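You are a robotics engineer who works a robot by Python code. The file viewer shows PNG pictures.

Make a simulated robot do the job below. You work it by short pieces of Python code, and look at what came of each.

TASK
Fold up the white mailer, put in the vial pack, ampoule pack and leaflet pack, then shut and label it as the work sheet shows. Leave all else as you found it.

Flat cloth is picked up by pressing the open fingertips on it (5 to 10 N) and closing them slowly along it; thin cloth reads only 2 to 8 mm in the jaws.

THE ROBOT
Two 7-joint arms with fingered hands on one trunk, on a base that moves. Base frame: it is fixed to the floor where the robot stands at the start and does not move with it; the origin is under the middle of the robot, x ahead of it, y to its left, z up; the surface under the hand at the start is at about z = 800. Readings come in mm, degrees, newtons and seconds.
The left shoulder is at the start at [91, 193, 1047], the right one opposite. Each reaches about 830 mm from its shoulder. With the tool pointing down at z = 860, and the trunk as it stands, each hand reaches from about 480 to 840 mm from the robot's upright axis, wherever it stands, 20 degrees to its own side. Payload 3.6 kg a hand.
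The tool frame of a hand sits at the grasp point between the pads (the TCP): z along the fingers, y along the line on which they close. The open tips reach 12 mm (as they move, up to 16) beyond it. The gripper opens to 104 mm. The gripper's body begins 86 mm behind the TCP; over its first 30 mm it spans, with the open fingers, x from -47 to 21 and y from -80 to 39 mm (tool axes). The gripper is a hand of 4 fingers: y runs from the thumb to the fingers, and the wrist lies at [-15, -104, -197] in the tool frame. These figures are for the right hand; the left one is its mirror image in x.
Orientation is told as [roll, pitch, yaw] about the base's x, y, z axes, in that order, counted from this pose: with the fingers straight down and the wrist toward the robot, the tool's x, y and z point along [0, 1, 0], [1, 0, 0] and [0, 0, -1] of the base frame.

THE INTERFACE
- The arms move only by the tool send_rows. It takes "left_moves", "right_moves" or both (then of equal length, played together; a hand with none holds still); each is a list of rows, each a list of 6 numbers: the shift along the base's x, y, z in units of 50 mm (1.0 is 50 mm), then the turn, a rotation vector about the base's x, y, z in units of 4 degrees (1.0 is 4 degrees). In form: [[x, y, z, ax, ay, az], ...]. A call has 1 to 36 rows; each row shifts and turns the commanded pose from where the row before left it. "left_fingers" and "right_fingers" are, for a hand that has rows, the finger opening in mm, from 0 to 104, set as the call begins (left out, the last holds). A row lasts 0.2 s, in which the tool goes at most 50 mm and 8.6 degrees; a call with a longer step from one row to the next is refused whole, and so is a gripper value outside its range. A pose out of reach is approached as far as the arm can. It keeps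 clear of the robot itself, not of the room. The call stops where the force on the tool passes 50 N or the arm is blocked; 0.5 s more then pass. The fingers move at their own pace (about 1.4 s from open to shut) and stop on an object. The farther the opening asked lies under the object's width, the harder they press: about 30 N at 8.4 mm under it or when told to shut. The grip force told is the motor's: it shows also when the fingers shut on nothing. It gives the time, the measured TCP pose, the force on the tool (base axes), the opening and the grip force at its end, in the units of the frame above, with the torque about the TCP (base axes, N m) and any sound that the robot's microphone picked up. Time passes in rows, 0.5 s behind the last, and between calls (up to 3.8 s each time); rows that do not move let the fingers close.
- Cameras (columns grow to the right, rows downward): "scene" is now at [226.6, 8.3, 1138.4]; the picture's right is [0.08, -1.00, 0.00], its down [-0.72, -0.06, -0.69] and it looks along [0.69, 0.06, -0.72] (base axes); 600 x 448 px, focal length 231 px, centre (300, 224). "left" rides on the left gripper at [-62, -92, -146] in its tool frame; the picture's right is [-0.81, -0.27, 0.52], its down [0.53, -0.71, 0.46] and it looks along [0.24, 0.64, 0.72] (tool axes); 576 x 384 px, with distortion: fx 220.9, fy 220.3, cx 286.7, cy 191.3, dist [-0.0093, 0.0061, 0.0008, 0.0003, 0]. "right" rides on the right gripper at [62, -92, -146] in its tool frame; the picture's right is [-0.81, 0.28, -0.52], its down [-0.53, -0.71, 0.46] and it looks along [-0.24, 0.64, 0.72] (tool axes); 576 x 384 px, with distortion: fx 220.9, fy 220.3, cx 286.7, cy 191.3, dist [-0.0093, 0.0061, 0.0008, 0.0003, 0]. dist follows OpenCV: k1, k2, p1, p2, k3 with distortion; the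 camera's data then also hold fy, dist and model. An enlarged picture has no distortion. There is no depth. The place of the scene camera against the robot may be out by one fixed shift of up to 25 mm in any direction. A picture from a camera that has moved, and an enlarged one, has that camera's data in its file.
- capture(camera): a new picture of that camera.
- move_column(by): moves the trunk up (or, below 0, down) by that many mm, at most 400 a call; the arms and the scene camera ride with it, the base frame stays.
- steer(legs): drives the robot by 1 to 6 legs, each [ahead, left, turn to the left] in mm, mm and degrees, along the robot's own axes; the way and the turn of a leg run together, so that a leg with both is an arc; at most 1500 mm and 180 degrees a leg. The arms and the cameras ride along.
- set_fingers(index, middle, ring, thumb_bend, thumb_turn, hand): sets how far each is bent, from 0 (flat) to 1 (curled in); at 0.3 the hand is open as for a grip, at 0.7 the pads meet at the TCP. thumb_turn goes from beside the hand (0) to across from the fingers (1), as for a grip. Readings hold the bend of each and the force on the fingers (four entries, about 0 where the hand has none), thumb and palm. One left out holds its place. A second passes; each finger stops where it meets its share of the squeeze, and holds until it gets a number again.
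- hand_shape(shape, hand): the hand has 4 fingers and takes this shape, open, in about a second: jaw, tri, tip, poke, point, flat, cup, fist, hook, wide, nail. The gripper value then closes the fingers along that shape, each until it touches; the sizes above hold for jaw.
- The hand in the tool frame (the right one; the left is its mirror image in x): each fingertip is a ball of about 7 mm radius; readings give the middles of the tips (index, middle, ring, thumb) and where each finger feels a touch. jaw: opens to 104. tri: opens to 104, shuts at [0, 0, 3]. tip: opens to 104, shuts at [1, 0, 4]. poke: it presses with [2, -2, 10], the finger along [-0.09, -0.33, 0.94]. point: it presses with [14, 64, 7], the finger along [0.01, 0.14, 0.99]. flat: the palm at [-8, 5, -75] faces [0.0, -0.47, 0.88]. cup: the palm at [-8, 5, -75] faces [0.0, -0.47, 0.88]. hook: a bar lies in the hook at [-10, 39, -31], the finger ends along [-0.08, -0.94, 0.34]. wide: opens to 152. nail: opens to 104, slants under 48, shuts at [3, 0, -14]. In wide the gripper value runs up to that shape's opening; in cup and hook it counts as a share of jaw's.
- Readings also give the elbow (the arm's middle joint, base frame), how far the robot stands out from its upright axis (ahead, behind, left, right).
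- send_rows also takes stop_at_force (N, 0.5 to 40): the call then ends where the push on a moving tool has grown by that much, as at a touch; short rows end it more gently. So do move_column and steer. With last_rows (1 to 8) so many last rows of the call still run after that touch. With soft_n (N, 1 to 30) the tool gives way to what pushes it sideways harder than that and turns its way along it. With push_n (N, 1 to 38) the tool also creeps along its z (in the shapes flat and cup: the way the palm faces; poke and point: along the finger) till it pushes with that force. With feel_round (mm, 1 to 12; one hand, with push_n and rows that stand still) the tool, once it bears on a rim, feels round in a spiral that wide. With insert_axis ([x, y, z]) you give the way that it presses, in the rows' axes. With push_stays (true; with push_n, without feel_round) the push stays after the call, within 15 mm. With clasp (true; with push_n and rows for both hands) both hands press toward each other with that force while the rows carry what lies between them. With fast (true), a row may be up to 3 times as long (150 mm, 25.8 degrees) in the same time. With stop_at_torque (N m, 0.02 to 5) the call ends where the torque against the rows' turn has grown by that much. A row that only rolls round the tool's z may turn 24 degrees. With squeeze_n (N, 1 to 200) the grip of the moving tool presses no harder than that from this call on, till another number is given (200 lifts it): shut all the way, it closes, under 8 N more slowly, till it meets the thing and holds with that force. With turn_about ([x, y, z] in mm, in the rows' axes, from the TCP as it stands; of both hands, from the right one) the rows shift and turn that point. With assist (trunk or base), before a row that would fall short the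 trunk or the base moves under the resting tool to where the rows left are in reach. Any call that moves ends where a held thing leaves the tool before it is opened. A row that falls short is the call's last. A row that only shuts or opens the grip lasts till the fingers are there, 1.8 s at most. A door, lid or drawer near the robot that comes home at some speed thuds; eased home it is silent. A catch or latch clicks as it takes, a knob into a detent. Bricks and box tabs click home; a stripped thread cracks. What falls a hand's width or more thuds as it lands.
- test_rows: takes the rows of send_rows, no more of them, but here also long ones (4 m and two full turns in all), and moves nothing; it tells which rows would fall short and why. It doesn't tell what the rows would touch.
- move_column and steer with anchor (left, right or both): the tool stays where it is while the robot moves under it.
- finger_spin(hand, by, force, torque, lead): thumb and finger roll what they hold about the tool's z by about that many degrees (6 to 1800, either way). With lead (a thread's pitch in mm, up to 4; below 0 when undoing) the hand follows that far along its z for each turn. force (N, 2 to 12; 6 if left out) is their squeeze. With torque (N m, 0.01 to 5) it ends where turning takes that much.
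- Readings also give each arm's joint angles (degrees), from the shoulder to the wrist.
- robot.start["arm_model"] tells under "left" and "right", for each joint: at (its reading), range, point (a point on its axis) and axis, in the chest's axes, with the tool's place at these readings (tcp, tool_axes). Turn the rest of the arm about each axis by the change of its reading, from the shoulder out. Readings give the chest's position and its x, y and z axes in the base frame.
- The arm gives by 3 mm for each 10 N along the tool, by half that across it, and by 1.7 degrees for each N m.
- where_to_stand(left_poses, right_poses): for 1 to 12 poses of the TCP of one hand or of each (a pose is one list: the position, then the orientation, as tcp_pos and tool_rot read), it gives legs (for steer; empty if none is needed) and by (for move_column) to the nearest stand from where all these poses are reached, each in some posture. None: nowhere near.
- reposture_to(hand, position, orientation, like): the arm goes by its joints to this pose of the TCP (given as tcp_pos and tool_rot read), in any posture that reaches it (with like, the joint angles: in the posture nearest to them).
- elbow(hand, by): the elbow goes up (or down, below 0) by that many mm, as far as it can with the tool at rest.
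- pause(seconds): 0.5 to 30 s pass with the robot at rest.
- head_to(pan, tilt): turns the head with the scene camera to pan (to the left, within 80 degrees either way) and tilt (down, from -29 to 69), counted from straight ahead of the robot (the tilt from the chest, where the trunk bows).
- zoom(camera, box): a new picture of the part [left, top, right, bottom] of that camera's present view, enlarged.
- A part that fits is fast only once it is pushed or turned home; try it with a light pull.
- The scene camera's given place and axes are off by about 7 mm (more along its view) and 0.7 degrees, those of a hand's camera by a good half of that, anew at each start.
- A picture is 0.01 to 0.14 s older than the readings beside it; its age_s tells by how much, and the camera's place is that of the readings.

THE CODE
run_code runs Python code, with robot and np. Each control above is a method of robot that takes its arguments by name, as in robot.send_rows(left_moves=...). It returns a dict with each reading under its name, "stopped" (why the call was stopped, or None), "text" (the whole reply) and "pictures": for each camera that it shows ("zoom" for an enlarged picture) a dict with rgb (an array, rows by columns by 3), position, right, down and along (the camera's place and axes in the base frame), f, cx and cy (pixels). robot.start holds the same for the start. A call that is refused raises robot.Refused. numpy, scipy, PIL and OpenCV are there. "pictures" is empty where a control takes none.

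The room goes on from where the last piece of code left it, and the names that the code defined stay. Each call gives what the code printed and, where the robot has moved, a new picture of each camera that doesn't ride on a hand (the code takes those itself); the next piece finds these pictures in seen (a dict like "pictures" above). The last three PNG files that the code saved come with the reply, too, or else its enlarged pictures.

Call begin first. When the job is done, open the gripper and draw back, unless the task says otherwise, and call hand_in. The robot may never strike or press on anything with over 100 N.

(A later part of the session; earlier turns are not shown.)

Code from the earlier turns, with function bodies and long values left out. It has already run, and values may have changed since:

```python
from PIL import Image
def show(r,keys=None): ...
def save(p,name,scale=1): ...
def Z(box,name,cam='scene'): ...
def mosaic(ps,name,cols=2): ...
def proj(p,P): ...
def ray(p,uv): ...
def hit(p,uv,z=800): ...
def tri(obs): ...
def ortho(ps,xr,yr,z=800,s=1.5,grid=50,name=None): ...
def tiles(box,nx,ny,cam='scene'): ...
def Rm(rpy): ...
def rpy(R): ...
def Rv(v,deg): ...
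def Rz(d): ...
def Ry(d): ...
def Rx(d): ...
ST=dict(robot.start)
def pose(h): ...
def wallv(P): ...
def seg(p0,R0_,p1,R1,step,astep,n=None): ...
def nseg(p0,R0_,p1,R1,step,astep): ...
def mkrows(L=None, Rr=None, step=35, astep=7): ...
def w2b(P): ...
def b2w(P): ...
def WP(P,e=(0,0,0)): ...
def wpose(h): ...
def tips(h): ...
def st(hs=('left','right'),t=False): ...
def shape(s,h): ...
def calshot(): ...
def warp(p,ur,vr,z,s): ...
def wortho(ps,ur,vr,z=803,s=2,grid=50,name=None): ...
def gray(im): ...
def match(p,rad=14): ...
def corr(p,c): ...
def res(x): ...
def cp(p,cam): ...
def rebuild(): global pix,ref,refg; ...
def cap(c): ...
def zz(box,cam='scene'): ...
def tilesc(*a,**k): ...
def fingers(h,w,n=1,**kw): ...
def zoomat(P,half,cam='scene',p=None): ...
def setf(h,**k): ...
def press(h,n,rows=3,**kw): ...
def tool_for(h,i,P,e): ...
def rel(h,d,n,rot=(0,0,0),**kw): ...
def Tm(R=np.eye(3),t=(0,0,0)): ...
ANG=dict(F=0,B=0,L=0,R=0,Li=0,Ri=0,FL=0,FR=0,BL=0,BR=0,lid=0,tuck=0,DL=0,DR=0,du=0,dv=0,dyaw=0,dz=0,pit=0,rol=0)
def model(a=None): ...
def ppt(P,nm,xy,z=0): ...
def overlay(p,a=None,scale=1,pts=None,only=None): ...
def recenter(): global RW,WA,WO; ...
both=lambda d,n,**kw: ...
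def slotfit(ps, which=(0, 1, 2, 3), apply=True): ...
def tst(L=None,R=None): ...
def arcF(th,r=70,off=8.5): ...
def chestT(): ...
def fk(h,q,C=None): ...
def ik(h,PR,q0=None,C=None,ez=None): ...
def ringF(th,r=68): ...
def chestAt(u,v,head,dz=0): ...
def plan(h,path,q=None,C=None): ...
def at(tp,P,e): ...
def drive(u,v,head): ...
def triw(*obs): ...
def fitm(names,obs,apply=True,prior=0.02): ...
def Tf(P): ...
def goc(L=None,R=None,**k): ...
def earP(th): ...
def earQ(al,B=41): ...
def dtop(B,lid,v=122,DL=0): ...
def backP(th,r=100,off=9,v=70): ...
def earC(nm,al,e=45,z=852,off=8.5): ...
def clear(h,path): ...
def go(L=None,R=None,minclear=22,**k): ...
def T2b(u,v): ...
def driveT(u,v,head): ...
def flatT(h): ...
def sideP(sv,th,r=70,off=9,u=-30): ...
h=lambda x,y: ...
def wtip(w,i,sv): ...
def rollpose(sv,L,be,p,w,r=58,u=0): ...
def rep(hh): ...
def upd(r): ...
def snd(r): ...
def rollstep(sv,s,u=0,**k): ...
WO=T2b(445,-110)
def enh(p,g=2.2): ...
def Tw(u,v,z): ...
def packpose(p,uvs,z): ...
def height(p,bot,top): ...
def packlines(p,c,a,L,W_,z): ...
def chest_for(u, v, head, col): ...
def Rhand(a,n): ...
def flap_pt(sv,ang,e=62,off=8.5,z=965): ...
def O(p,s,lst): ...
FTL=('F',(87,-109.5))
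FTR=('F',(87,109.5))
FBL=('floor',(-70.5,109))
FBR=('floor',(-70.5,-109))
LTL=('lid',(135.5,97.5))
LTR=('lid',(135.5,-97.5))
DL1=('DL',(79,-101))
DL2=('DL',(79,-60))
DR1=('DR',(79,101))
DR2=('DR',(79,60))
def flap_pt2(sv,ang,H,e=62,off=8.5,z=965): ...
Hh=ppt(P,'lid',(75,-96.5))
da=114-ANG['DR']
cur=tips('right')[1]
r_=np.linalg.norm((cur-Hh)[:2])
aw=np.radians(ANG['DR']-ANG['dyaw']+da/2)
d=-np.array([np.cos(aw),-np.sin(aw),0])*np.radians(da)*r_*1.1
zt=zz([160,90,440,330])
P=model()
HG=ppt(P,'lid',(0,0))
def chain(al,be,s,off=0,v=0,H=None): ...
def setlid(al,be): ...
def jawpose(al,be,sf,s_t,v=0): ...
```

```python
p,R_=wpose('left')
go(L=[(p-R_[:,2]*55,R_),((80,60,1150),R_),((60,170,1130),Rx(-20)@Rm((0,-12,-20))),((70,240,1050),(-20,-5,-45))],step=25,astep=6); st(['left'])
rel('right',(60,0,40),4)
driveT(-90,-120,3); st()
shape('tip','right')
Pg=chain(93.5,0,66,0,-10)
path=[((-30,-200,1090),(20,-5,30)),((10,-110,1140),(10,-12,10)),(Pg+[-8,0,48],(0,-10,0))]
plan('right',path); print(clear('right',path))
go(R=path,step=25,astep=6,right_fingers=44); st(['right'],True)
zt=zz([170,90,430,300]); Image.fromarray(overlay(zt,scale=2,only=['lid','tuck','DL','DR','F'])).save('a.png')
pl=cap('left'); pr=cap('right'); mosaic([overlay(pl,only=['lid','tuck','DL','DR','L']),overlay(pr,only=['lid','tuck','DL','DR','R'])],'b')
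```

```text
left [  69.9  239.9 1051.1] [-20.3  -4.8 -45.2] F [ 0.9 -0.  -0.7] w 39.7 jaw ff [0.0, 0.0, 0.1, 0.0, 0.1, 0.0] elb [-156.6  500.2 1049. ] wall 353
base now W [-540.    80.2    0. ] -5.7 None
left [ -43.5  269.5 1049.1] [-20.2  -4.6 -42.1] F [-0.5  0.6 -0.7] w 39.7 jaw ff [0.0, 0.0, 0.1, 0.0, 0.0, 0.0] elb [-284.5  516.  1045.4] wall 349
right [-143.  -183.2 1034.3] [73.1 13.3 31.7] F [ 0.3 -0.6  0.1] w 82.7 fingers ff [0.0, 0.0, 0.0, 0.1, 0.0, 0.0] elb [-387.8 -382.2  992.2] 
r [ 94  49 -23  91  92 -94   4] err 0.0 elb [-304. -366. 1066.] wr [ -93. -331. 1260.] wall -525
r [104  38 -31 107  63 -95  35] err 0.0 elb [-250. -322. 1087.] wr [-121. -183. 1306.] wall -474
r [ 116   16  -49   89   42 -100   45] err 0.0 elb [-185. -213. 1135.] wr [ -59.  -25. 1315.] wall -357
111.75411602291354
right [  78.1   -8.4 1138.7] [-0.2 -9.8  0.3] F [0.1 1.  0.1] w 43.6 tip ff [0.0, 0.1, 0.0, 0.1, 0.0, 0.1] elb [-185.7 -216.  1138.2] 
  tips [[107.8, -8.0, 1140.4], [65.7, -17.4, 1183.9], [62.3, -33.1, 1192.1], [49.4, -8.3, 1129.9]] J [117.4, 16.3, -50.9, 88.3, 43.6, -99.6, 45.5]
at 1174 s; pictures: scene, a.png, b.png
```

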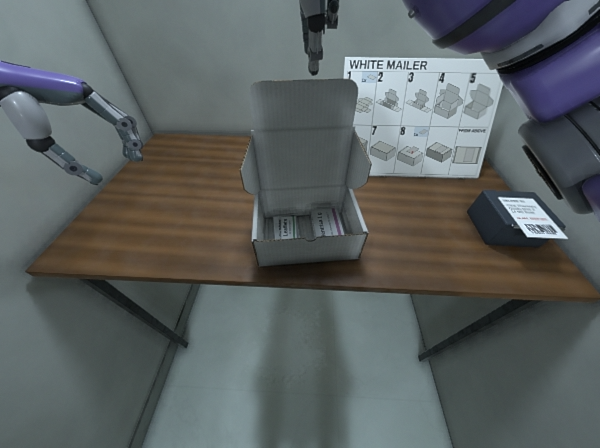

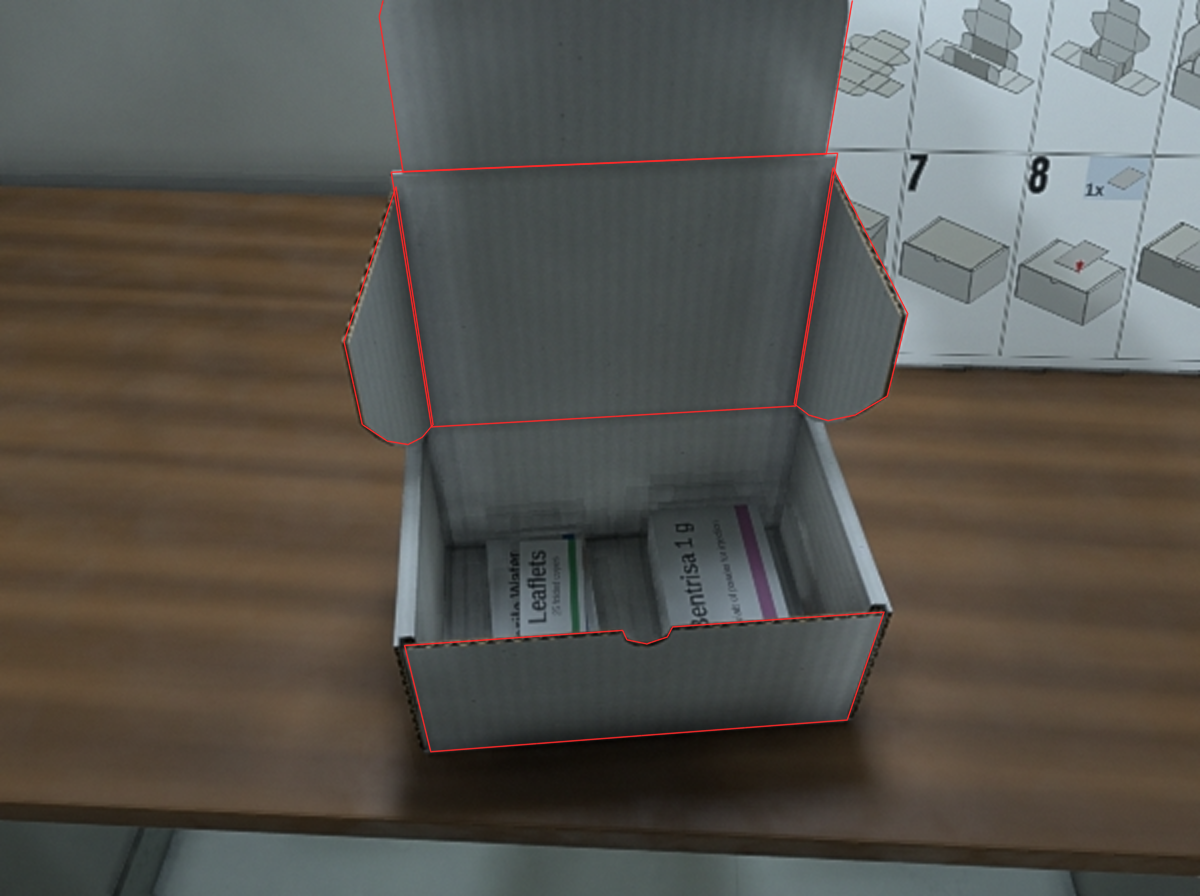

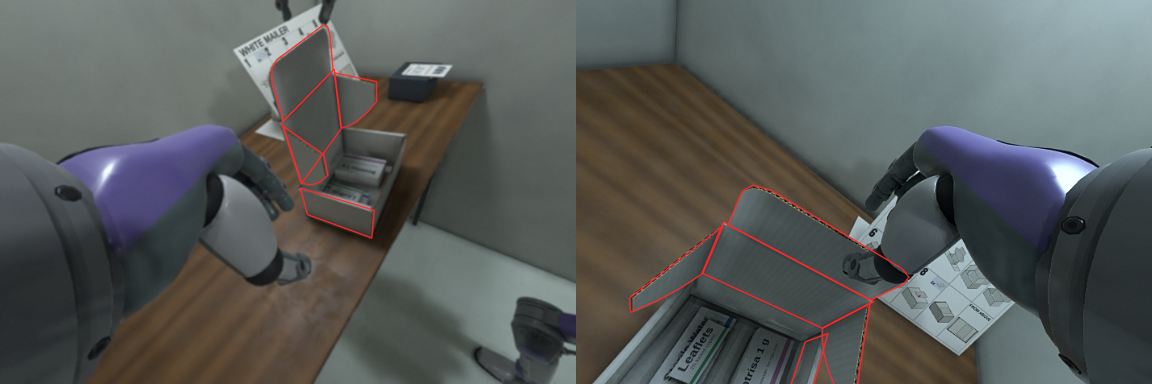

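```python
yb=np.array([0.927,-0.375,0]); zb_=np.array([-0.375,-0.927,0])*np.cos(np.radians(38))+[0,0,-np.sin(np.radians(38))]; Rb=np.c_[np.cross(yb,zb_),yb,zb_]
fingers('left',104,n=2); IT=np.array(ST['left_fingertips'][0]); print(ST['left_fingertips'])
Pb=at(IT,(83,76,858),Rb); print('tips',(Pb[0]+np.array(ST['left_fingertips'])@Rb.T).round(1), rpy(Rb))
path=[((0,240,980),(-30,0,-35)),(Pb[0]+[12,80,40],Rb),(Pb[0]+[12,12,5],Rb)]
plan('left',path); print(clear('left',path))
go(L=path[:2],step=22,astep=6); go(L=path[2],step=10,stop_at_force=2.5); st(['left'],True)
zt=zz([170,90,430,300]); Image.fromarray(overlay(zt,scale=2,only=['lid','tuck','DL','DR','F'])).save('a.png')
pl=cap('left'); pr=cap('right'); mosaic([overlay(pl,only=['lid','tuck','DL','DR','L']),overlay(pr,only=['lid','tuck','DL','DR','R'])],'b')
```

```text
[[-5.6, 56.5, 3.4], [10.7, 59.1, 3.6], [27.7, 58.6, 0.1], [0.2, -59.9, 1.5]]
tips [[ 83.   76.  858. ]
 [ 89.1  84.2 845. ]
 [ 93.6  96.6 833.8]
 [-23.  124.3 854.6]] [-52.   0. -22.]
l [ 75  52 -23  97  93 -82   8] err 0.0 elb [-263.  486. 1015.] wr [ -21.  391. 1143.] wall 323
l [ 65  40 -21  83  94 -66  10] err 0.0 elb [-267.  440.  950.] wr [  10.  375. 1005.] wall 277
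l [ 64  33 -26  83  87 -60  13] err 0.0 elb [-259.  405.  929.] wr [ 10. 307. 970.] wall 243
108.50973395724014
left [ 45.7 112.8 862.1] [-51.9   0.  -22. ] F [-0.  -0.1  0.5] w 96.3 jaw ff [0.1, 0.1, 0.1, 0.1, 0.0, 0.0] elb [-260.   405.   928.3] wall 243
  tips [[95.8, 85.9, 864.4], [101.9, 94.2, 851.5], [106.4, 106.6, 840.2], [-10.2, 134.2, 861.0]] J [64.5, 32.5, -26.1, 83.2, 86.2, -60.2, 12.9]
at 1187 s; pictures: scene, a.png, b.png
```

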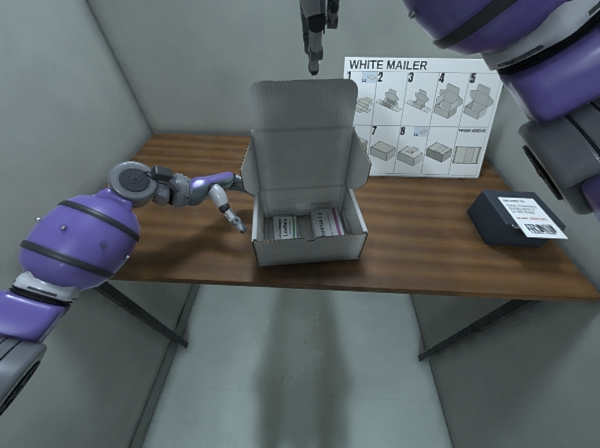

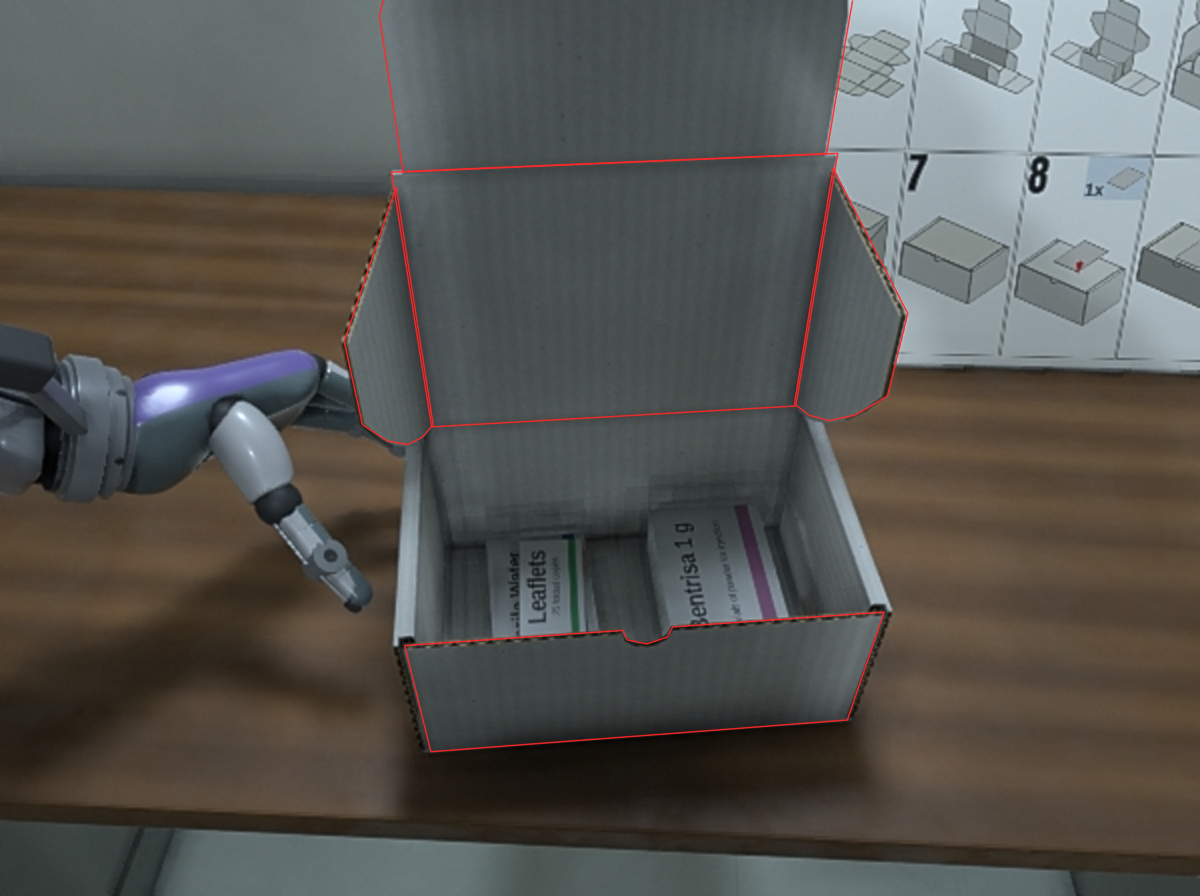

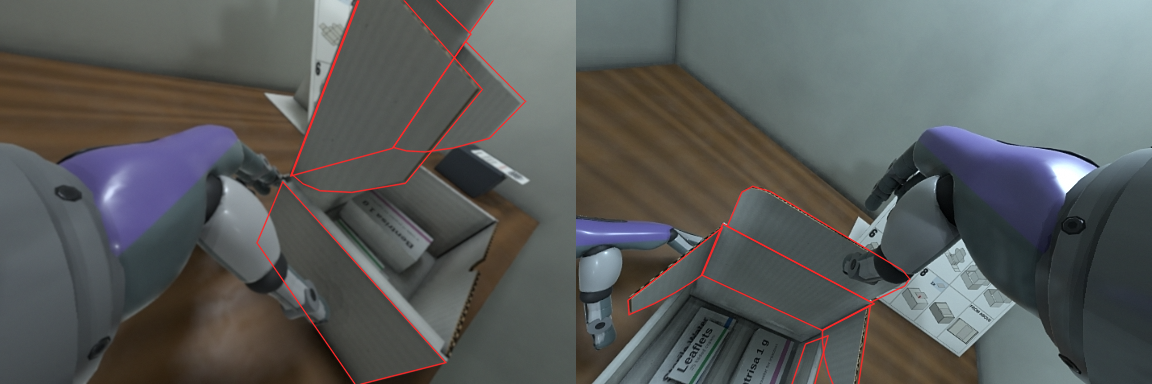

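```python
goc(L=(Pb[0]+[0,-3,0],Rb),step=4,stop_at_force=2); st(['left'],True)
def edgepose(al,be,pit,s=64,v=10):
    R=Rm((0,pit,0)); return (chain(al,be,s,0,v)-R[:,2]*3.5,(0,pit,0))
goc(R=edgepose(93,1,-10),step=10,stop_at_force=3); st(['right'],True)
fingers('right',0,n=4,squeeze_n=11); st(['right'],True)
path=[edgepose(al,be,p_) for al,be,p_ in [(92,8,-18),(92,16,-24),(93,25,-30),(94,35,-36),(95,45,-42)]]
go(R=path,step=6,astep=3); st(t=False)
zt=zz([170,70,430,280]); Image.fromarray(overlay(zt,setlid(95,45),scale=2,only=['lid','tuck','DL','DR','F'])).save('a.png')
pl=cap('left'); pr=cap('right'); mosaic([overlay(pl,setlid(95,45),only=['lid','tuck','DL','DR','L']),overlay(pr,setlid(95,45),only=['lid','tuck','DL','DR','R'])],'b')
```

```text
left [ 33.5 101.7 855.8] [-52.4  -0.2 -22. ] F [-0.1  0.9  0.5] w 96.3 jaw ff [0.5, 0.0, 0.0, 0.0, 0.0, 0.0] elb [-265.   398.2  922.1] wall 236
  tips [[83.3, 74.7, 858.5], [89.7, 83.0, 845.3], [94.2, 95.3, 834.0], [-21.2, 123.3, 854.6]] J [62.2, 32.3, -26.5, 86.3, 84.7, -58.3, 14.8]
right [  82.3    9.4 1091.9] [  0.4 -10.1  -0.2] F [-0.2 -0.3  0.4] w 43.6 tip ff [0.0, 0.0, 0.1, 0.1, 0.1, 0.0] elb [-185.4 -212.4 1115.4] 
  tips [[112.0, 9.5, 1093.7], [69.6, -0.0, 1136.9], [66.1, -15.8, 1144.9], [53.7, 9.7, 1082.9]] J [113.0, 16.2, -54.7, 90.8, 40.7, -96.1, 49.9]
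right [  82.5    9.3 1092.1] [  0.4 -10.   -0.2] F [0.2 0.2 0.1] w 0.0 tip ff [10.6, 0.1, 0.0, 0.1, 10.8, 0.1] elb [-187.2 -213.8 1115.5] 
  tips [[86.1, 13.1, 1088.9], [69.2, -0.5, 1147.8], [65.5, -15.5, 1154.6], [72.9, 10.7, 1087.4]] J [113.1, 16.2, -54.7, 90.7, 40.7, -96.1, 49.9]
left [ 31.9 100.8 855.8] [-52.4  -0.2 -22. ] F [-0.6 -0.3 -0.5] w 94.7 jaw ff [0.0, 0.0, 0.0, 0.0, 0.1, 0.0] elb [-268.3  404.1  921.9] wall 241
right [  40.9    8.5 1082.5] [  0.3 -42.6  -0.4] F [-0.1 -3.3  9.5] w 0.0 tip ff [13.9, 0.0, 0.1, 0.1, 11.0, 0.1] elb [-223.5 -268.9 1049.7]
at 1201 s; pictures: scene, a.png, b.png
```

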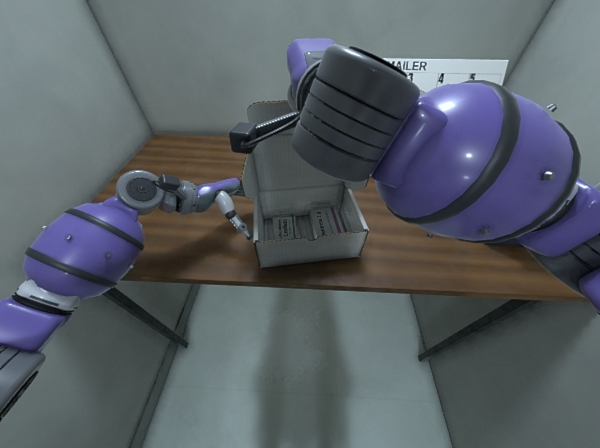

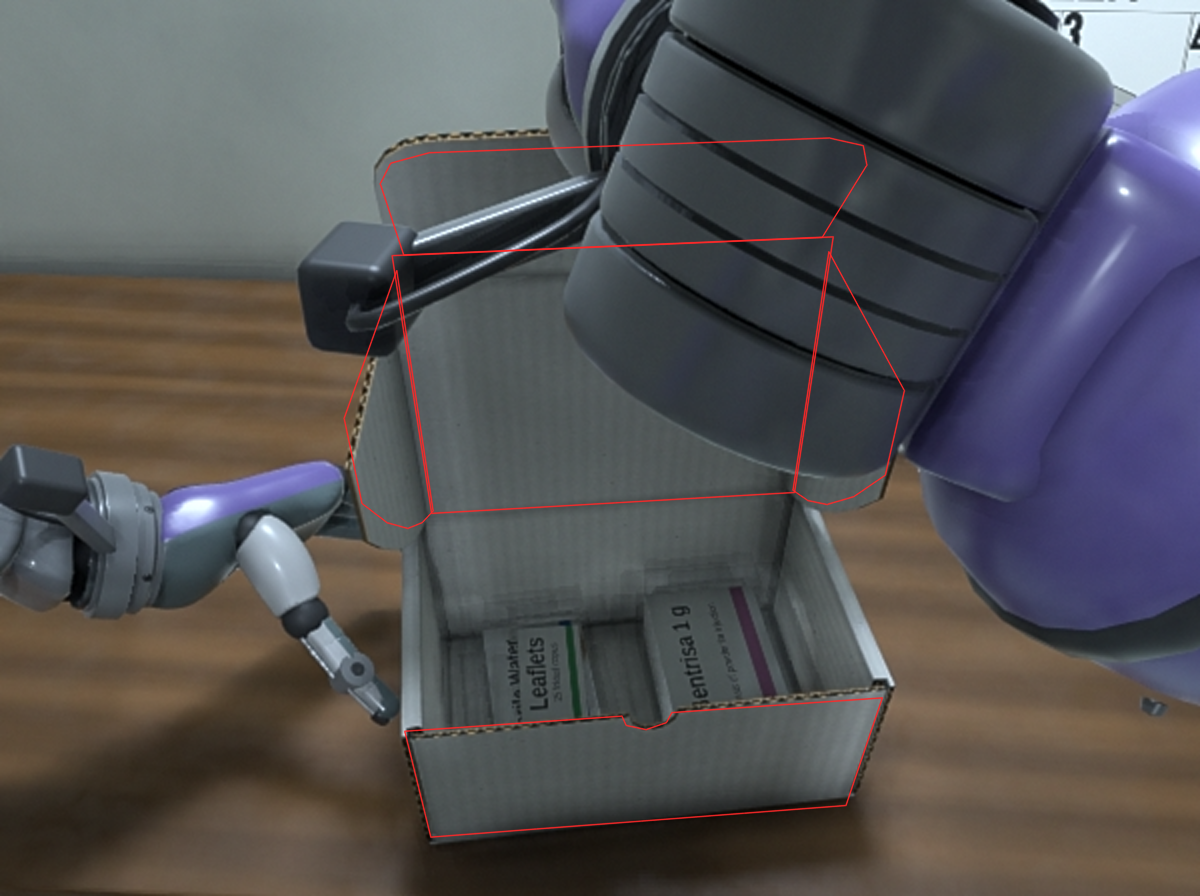

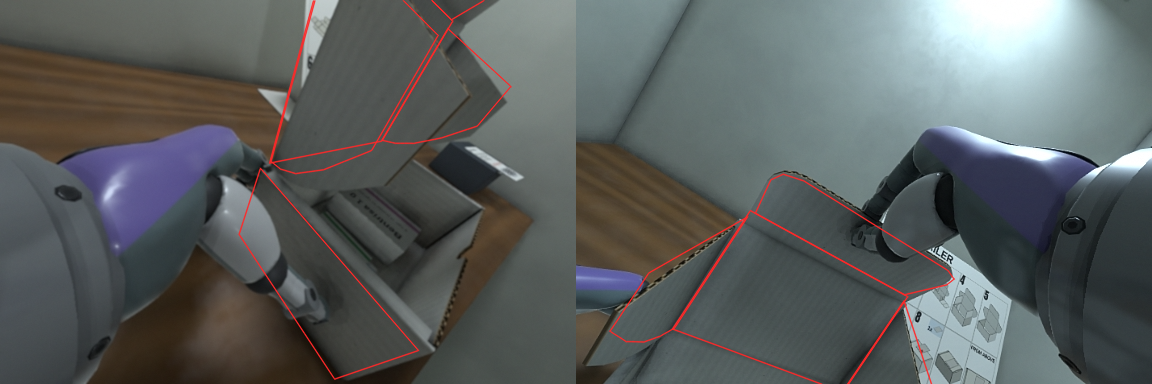

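```python
rel('right',(0,0,3),1); st(['right'],True)
pr=cap('right'); zr=zz([0,130,384,384],'right'); save(zr,'a',2); pl=cap('left'); zl=zz([230,0,576,230],'left'); save(zl,'b',2)
```

```text
right [  42.2    8.9 1082.7] [  0.2 -42.4  -0.3] F [-0.5 -1.5  4.6] w 0.3 tip ff [12.0, 0.0, 0.0, 0.0, 10.3, 0.0] elb [-223.  -266.5 1049.2] 
  tips [[48.3, 13.5, 1082.3], [0.8, -0.6, 1125.3], [-5.5, -16.3, 1128.6], [37.0, 10.8, 1076.1]] J [99.9, 27.8, -64.3, 123.4, 4.8, -89.1, 66.7]
at 1204 s; pictures: scene, a.png, b.png
```

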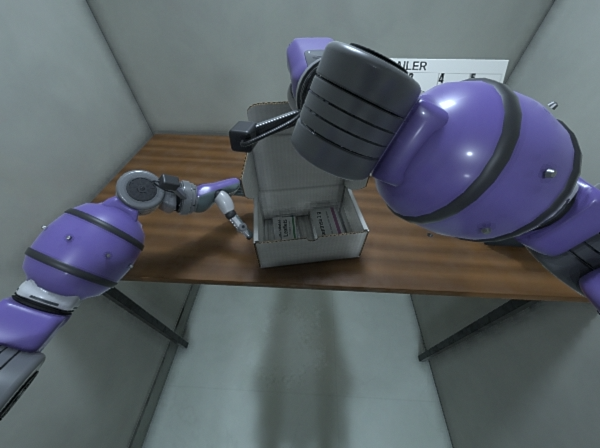

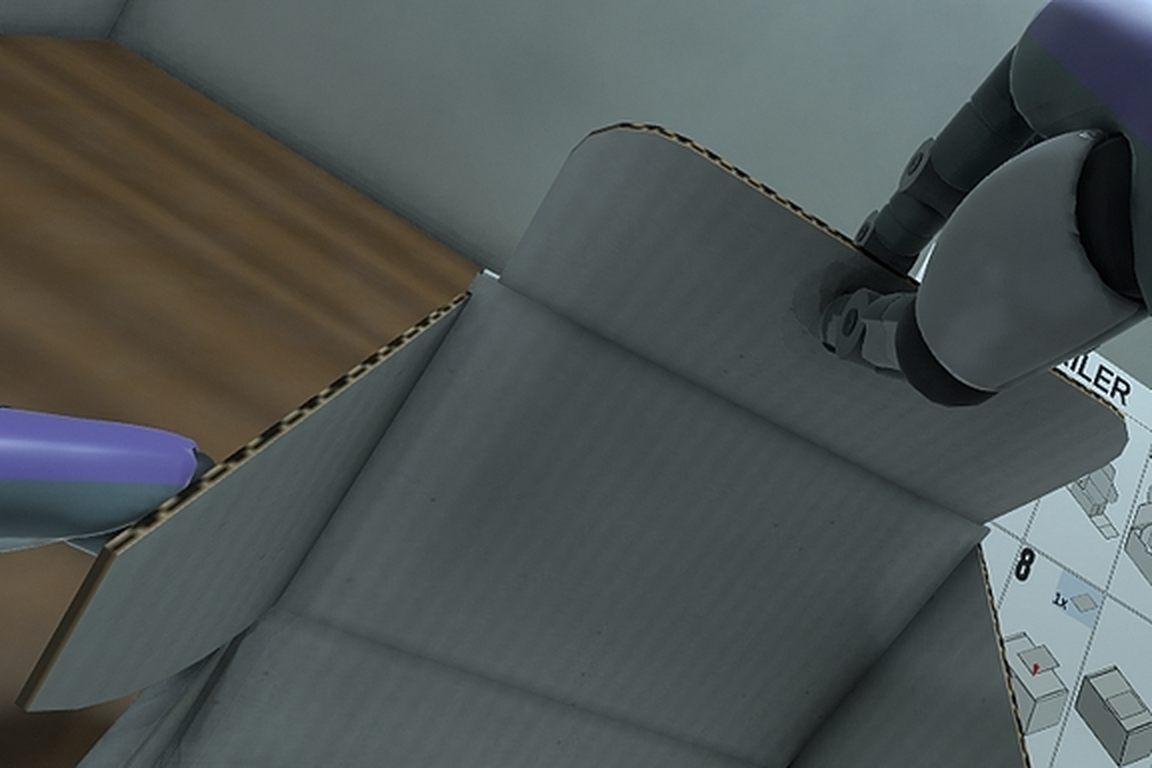

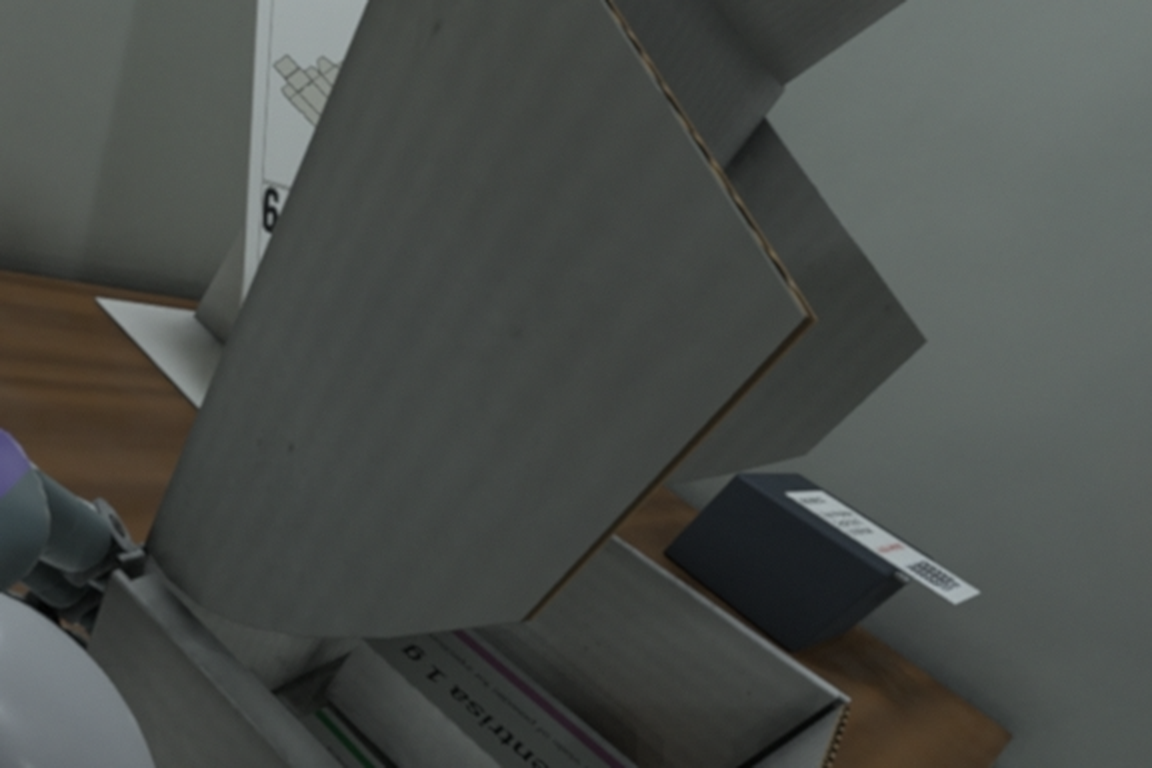

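```python
obs=O(zr,2,[((481,272),*LTL),((989,529),*LTR),((110,548),*DL1),((24,708),*DL2),((640,125),'tuck',(81,72)),((573,151),'tuck',(61,92.5)),((1124,452),'tuck',(61,-92.5))])+O(zl,2,[((812,319),*DL1),((526,620),*DL2),((927,341),*DR1),((805,454),*DR2),((783,88),*LTR),((850,700),*FTR)])
fitm(['du','dv','dyaw','lid','tuck','DL','DR'],obs)
P=model(); print(ppt(P,'tuck',(0,0)),ppt(P,'tuck',(81,0)))
mosaic([overlay(zr,only=['lid','tuck','DL','DR','L']),overlay(zl,only=['lid','tuck','DL','DR','R'])],'b')
```

```text
{'du': 1.1, 'dv': 1.5, 'dyaw': 2.4, 'lid': 5.7, 'tuck': 27.1, 'DL': 77.7, 'DR': 78.1} res mm [ 2.9  2.9  1.   1.8 10.6  3.9  2.8  0.9  1.2  2.   0.5  2.   2.8]
[  68.9    4.4 1025.2] [  28.8    2.7 1095.6]
at 1204 s; pictures: b.png
```

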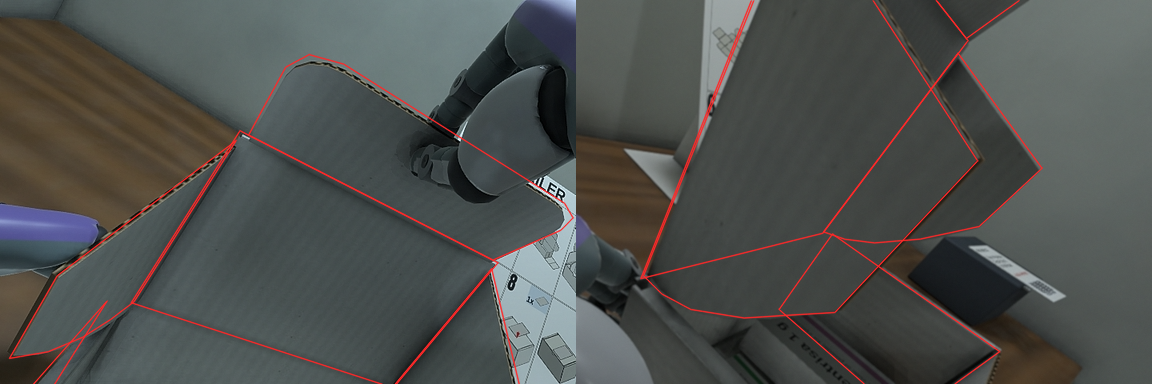

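```python
path=[edgepose(al,be,p_,s=60) for al,be,p_ in [(93,42,-45),(94,52,-50),(95,62,-56),(95,75,-65)]]
go(R=path,step=5,astep=3); st(t=False); print(tips('right'))
pl=cap('left'); pr=cap('right'); mosaic([overlay(pl,setlid(95,75),only=['lid','tuck','DL','DR','L']),overlay(pr,setlid(95,75),only=['lid','tuck','DL','DR','R'])],'b')
```

```text
left [ 32.2 100.9 855.8] [-52.4  -0.2 -22. ] F [ 0.3 -0.2  0.9] w 94.4 jaw ff [0.4, 0.0, 0.1, 0.0, 0.0, 0.0] elb [-266.5  407.1  924.1] wall 244
right [  25.4   11.8 1046.9] [ -0.5 -65.1   0.4] F [-1.1 -3.   3.9] w 0.0 tip ff [13.1, 0.0, 0.0, 0.1, 9.4, 0.0] elb [-259.4 -281.5  989.7] 
[[  30.7   15.2 1048.5]
 [ -29.2    2.4 1070.3]
 [ -36.3  -13.3 1071. ]
 [  24.4   13.3 1038.4]]
at 1208 s; pictures: scene, b.png
```

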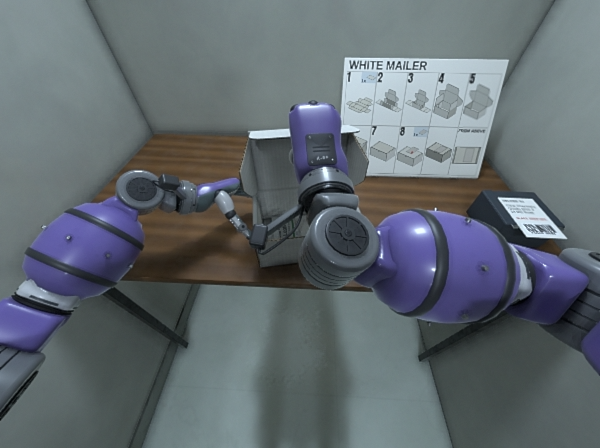

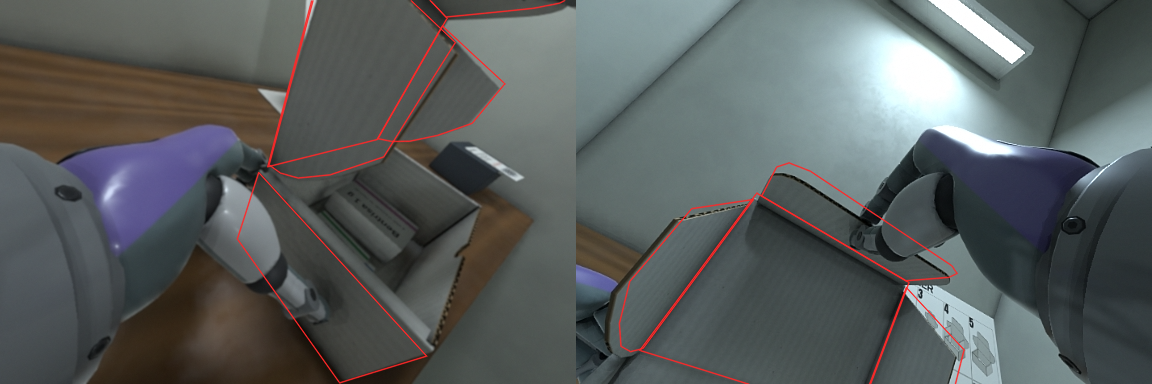

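```python
path=[edgepose(al,be,p_,s=59) for al,be,p_ in [(96,85,-71),(97,95,-76),(98,104,-80)]]
go(R=path,step=5,astep=3); st(t=False); print(tips('right'))
pl=cap('left'); pr=cap('right'); a_=setlid(98,104); ims=[overlay(pl,a_,only=['lid','tuck','DL','DR','L']),overlay(pr,a_,only=['lid','tuck','DL','DR','R'])]
path=[edgepose(al,be,p_,s=59) for al,be,p_ in [(96,90,-73),(93,70,-62)]]
go(R=path,step=6,astep=3); st(['right'])
fingers('right',40,n=2); p,R_=wpose('right'); go(R=(p-R_[:,2]*50,R_),step=10); st(['right'])
pl=cap('left'); pr=cap('right'); a_=setlid(92,68); mosaic(ims+[overlay(pl,a_,only=['lid','tuck','DL','DR','L']),overlay(pr,a_,only=['lid','tuck','DL','DR','R'])],'b')
```

```text
left [ 33.1 101.9 855.2] [-52.4  -0.2 -22. ] F [1.4 0.3 1. ] w 94.1 jaw ff [1.8, 0.0, 0.1, 0.0, 0.0, 0.1] elb [-264.2  403.1  923.8] wall 241
right [  30.2   11.2 1019.1] [  1.3 -80.1  -0.7] F [-0.3  0.8  3.3] w 0.0 tip ff [14.1, 0.0, 0.0, 0.0, 10.3, 0.0] elb [-274.7 -277.9  964.2] 
[[  34.8   14.3 1020.5]
 [ -28.5    1.  1027.5]
 [ -35.3  -14.7 1026.2]
 [  31.7   14.1 1008.7]]
right [  25.4    8.4 1045.8] [ -0.9 -61.9   0.5] F [ 0.1 -1.   1.9] w 0.0 tip ff [11.2, 0.0, 0.0, 0.0, 10.1, 0.1] elb [-259.9 -280.2  994.2] 
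right [ -17.4    9.9 1068.1] [ -0.9 -61.9   0.5] F [ 0.  -0.8  0.6] w 42.3 tip ff [0.1, 0.0, 0.0, 0.0, 0.0, 0.0] elb [-255.9 -284.   996.7]
at 1218 s; pictures: scene, b.png
```

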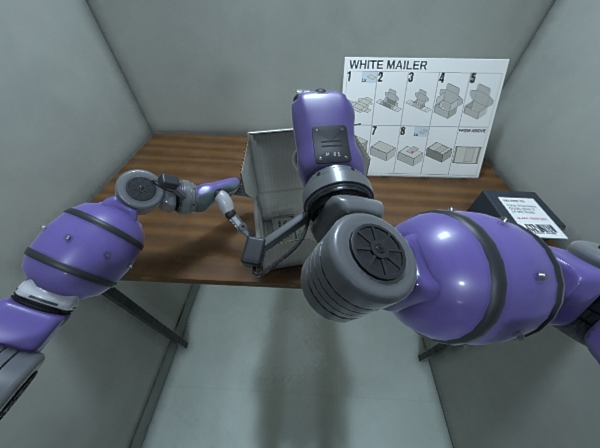

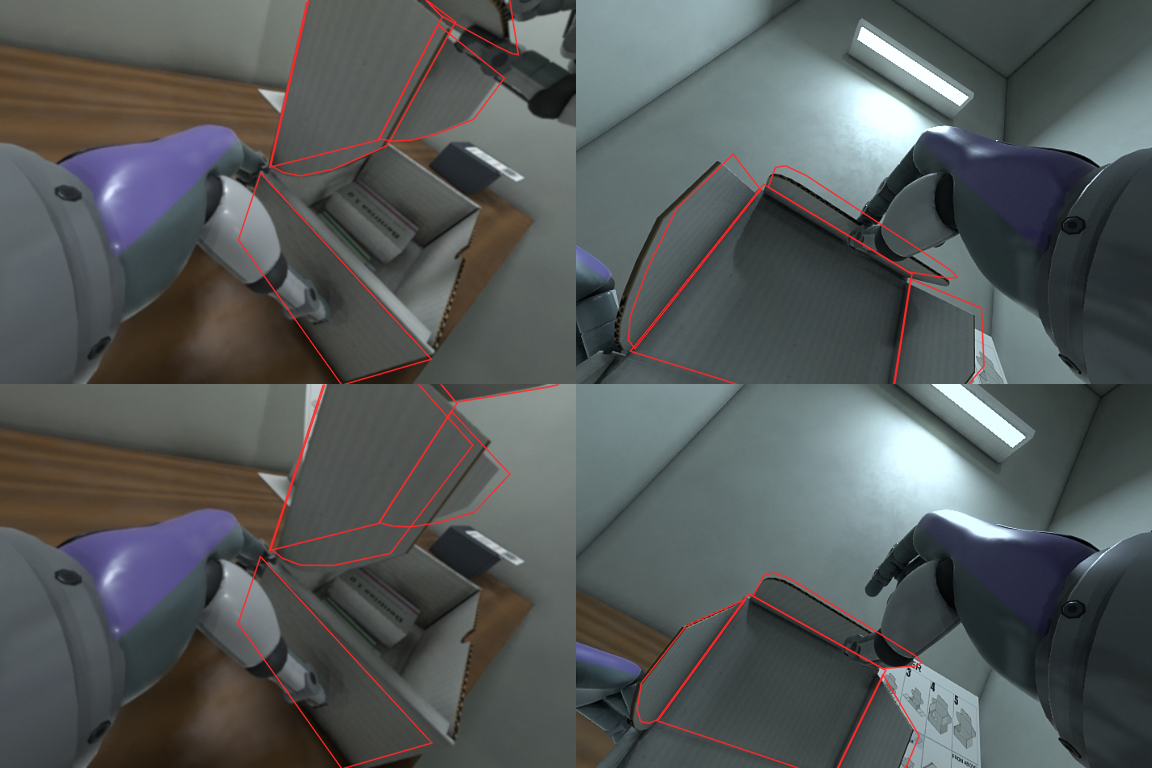

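```python
go(R=[((-20,0,1110),(0,-40,0)),((20,-10,1130),(0,-10,0))],step=18,astep=5); shape('jaw','right'); fingers('right',104,n=1,squeeze_n=200); st(['right'],True)
zt=zz([200,100,400,280]); save(zt,'a',2)
pl=cap('left'); zl=zz([230,0,576,384],'left'); save(zl,'b',2);  pr=cap('right'); zr=zz([0,130,384,384],'right'); save(zr,'c',2)
```

```text
right [  17.8   -9.3 1132.4] [ 0.1 -9.8  0.1] F [-0.3 -0.1 -0.1] w 98.3 jaw ff [0.0, 0.0, 0.0, 0.0, 0.0, 0.0] elb [-200.8 -245.6 1139. ] 
  tips [[77.0, -3.4, 1139.8], [76.5, -20.3, 1138.1], [77.4, -36.2, 1142.4], [-39.9, -9.9, 1120.1]] J [117.1, 22.7, -53.4, 104.2, 49.3, -104.9, 55.7]
at 1225 s; pictures: scene, a.png, b.png, c.png
```

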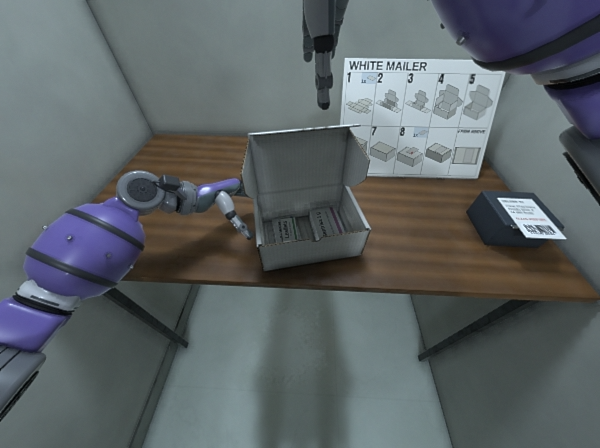

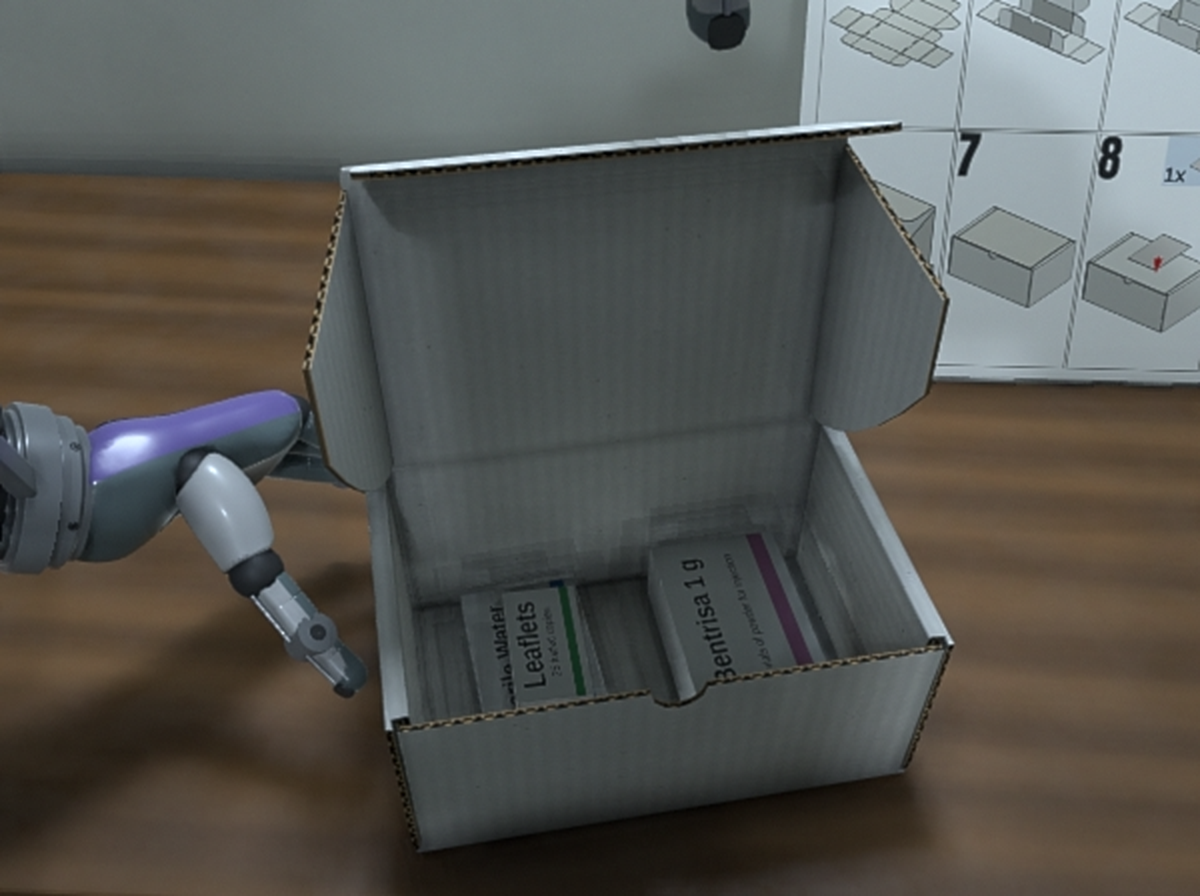

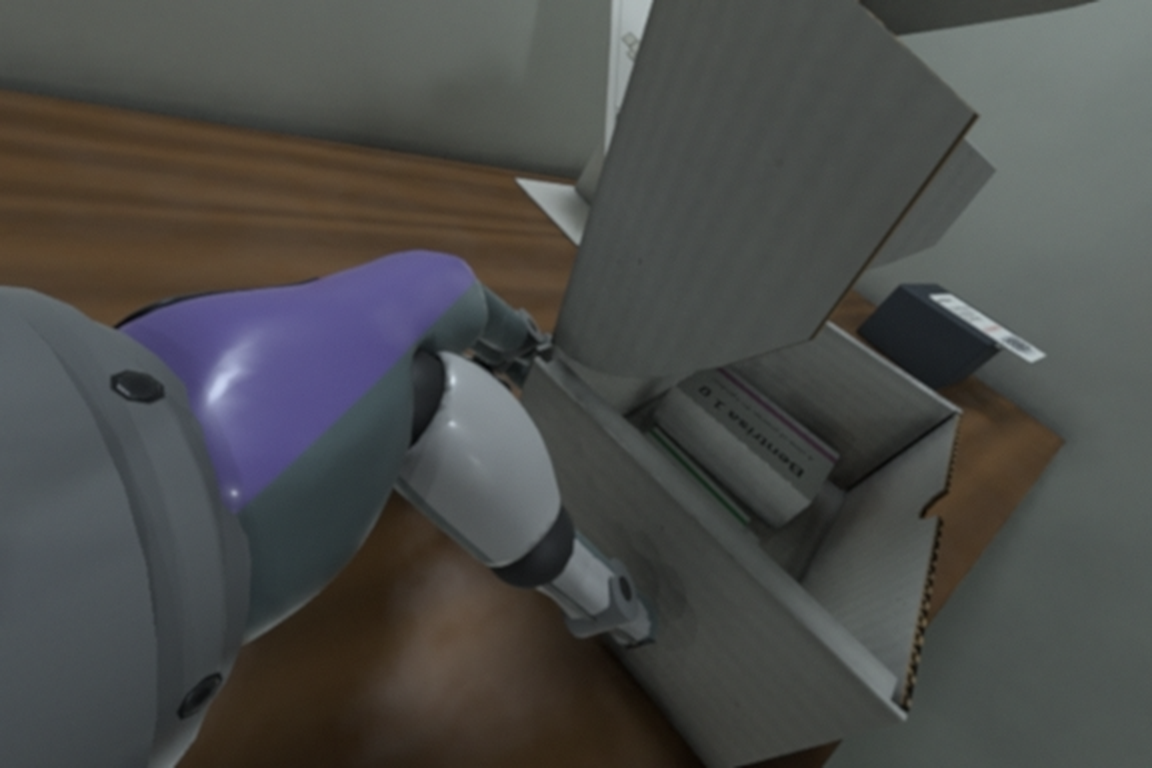

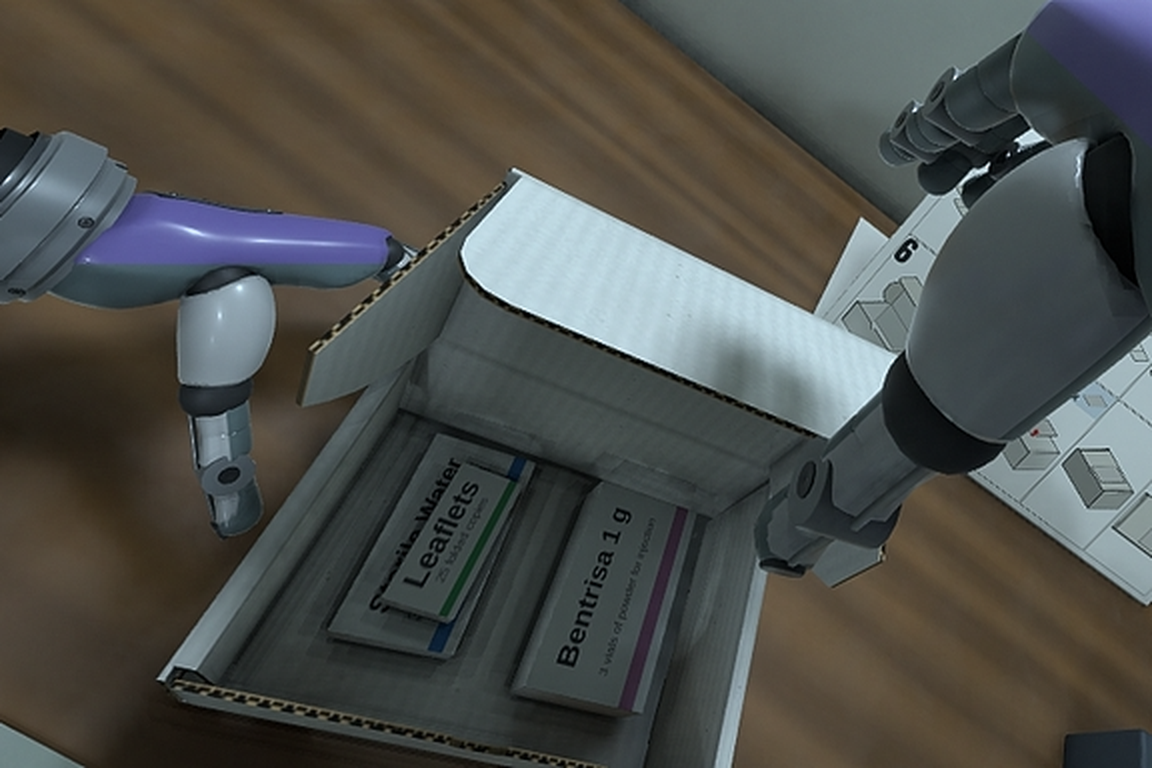

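```python
obs=O(zt,2,[((385,731),*FTL),((954,644),*FTR),((418,852),*FBL),((904,772),*FBR),((342,170),*LTL),((306,368),*DL1),((327,466),*DL2),((948,299),*DR1),((929,393),*DR2),((901,127),'tuck',(61,-92.5))])
obs+=O(zr,2,[((160,682),*FTL),((513,170),*LTL),((311,351),*DL1),((299,405),*DL2),((461,245),'tuck',(66,92.5)),((500,302),'tuck',(81,68))])
obs+=O(zl,2,[((976,116),*DL1),((811,339),*DL2),((995,171),*DR1),((961,412),*FTR),((906,717),*FTL)])
fitm(['du','dv','dyaw','lid','tuck','DL','DR'],obs)
recenter(); print('box T',Tf(WO)); st(t=True)
a=overlay(zt,only=['lid','tuck','DL','DR','L','R','F']); mosaic([a,overlay(zr,only=['lid','tuck','DL','DR','L','F']),overlay(zl,only=['lid','tuck','DL','DR','L','F'])],'b')
```

```text
{'du': -0.6, 'dv': -1.4, 'dyaw': 5.8, 'lid': -1.1, 'tuck': 67.9, 'DL': 74.9, 'DR': 78.1} res mm [0.7 0.9 1.  1.3 1.4 0.8 0.5 0.9 0.3 3.1 0.9 0.7 0.7 0.8 1.7 6.9 1.3 1.5 5.  0.8 4.1]
frame [469.5 -22.1   0. ] 26.45
box T [ 454.7 -119.3]
left [ 44.2  98.  854.8] [-52.4  -0.2 -27.7] F [0.8 0.4 0.4] w 95.9 jaw ff [0.1, 0.1, 0.1, 0.1, 0.1, 0.1] elb [-225.   429.7  924.9] wall 241
  tips [[91.6, 66.3, 858.2], [98.2, 73.7, 844.3], [103.9, 85.6, 833.0], [-8.5, 124.4, 853.8]] J [62.3, 32.8, -27.6, 86.0, 85.5, -57.4, 14.4]
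right [  17.5   -9.8 1132.4] [ 0.1 -9.8 -5.6] F [-0.3 -0.1 -0.1] w 98.3 jaw ff [0.0, 0.0, 0.0, 0.0, 0.0, 0.0] elb [-223.8 -222.8 1139. ] 
  tips [[76.9, -9.8, 1139.8], [74.8, -26.6, 1138.1], [74.1, -42.5, 1142.4], [-40.0, -4.6, 1120.1]] J [117.1, 22.7, -53.4, 104.2, 49.3, -104.9, 55.7]
at 1225 s; pictures: b.png
```

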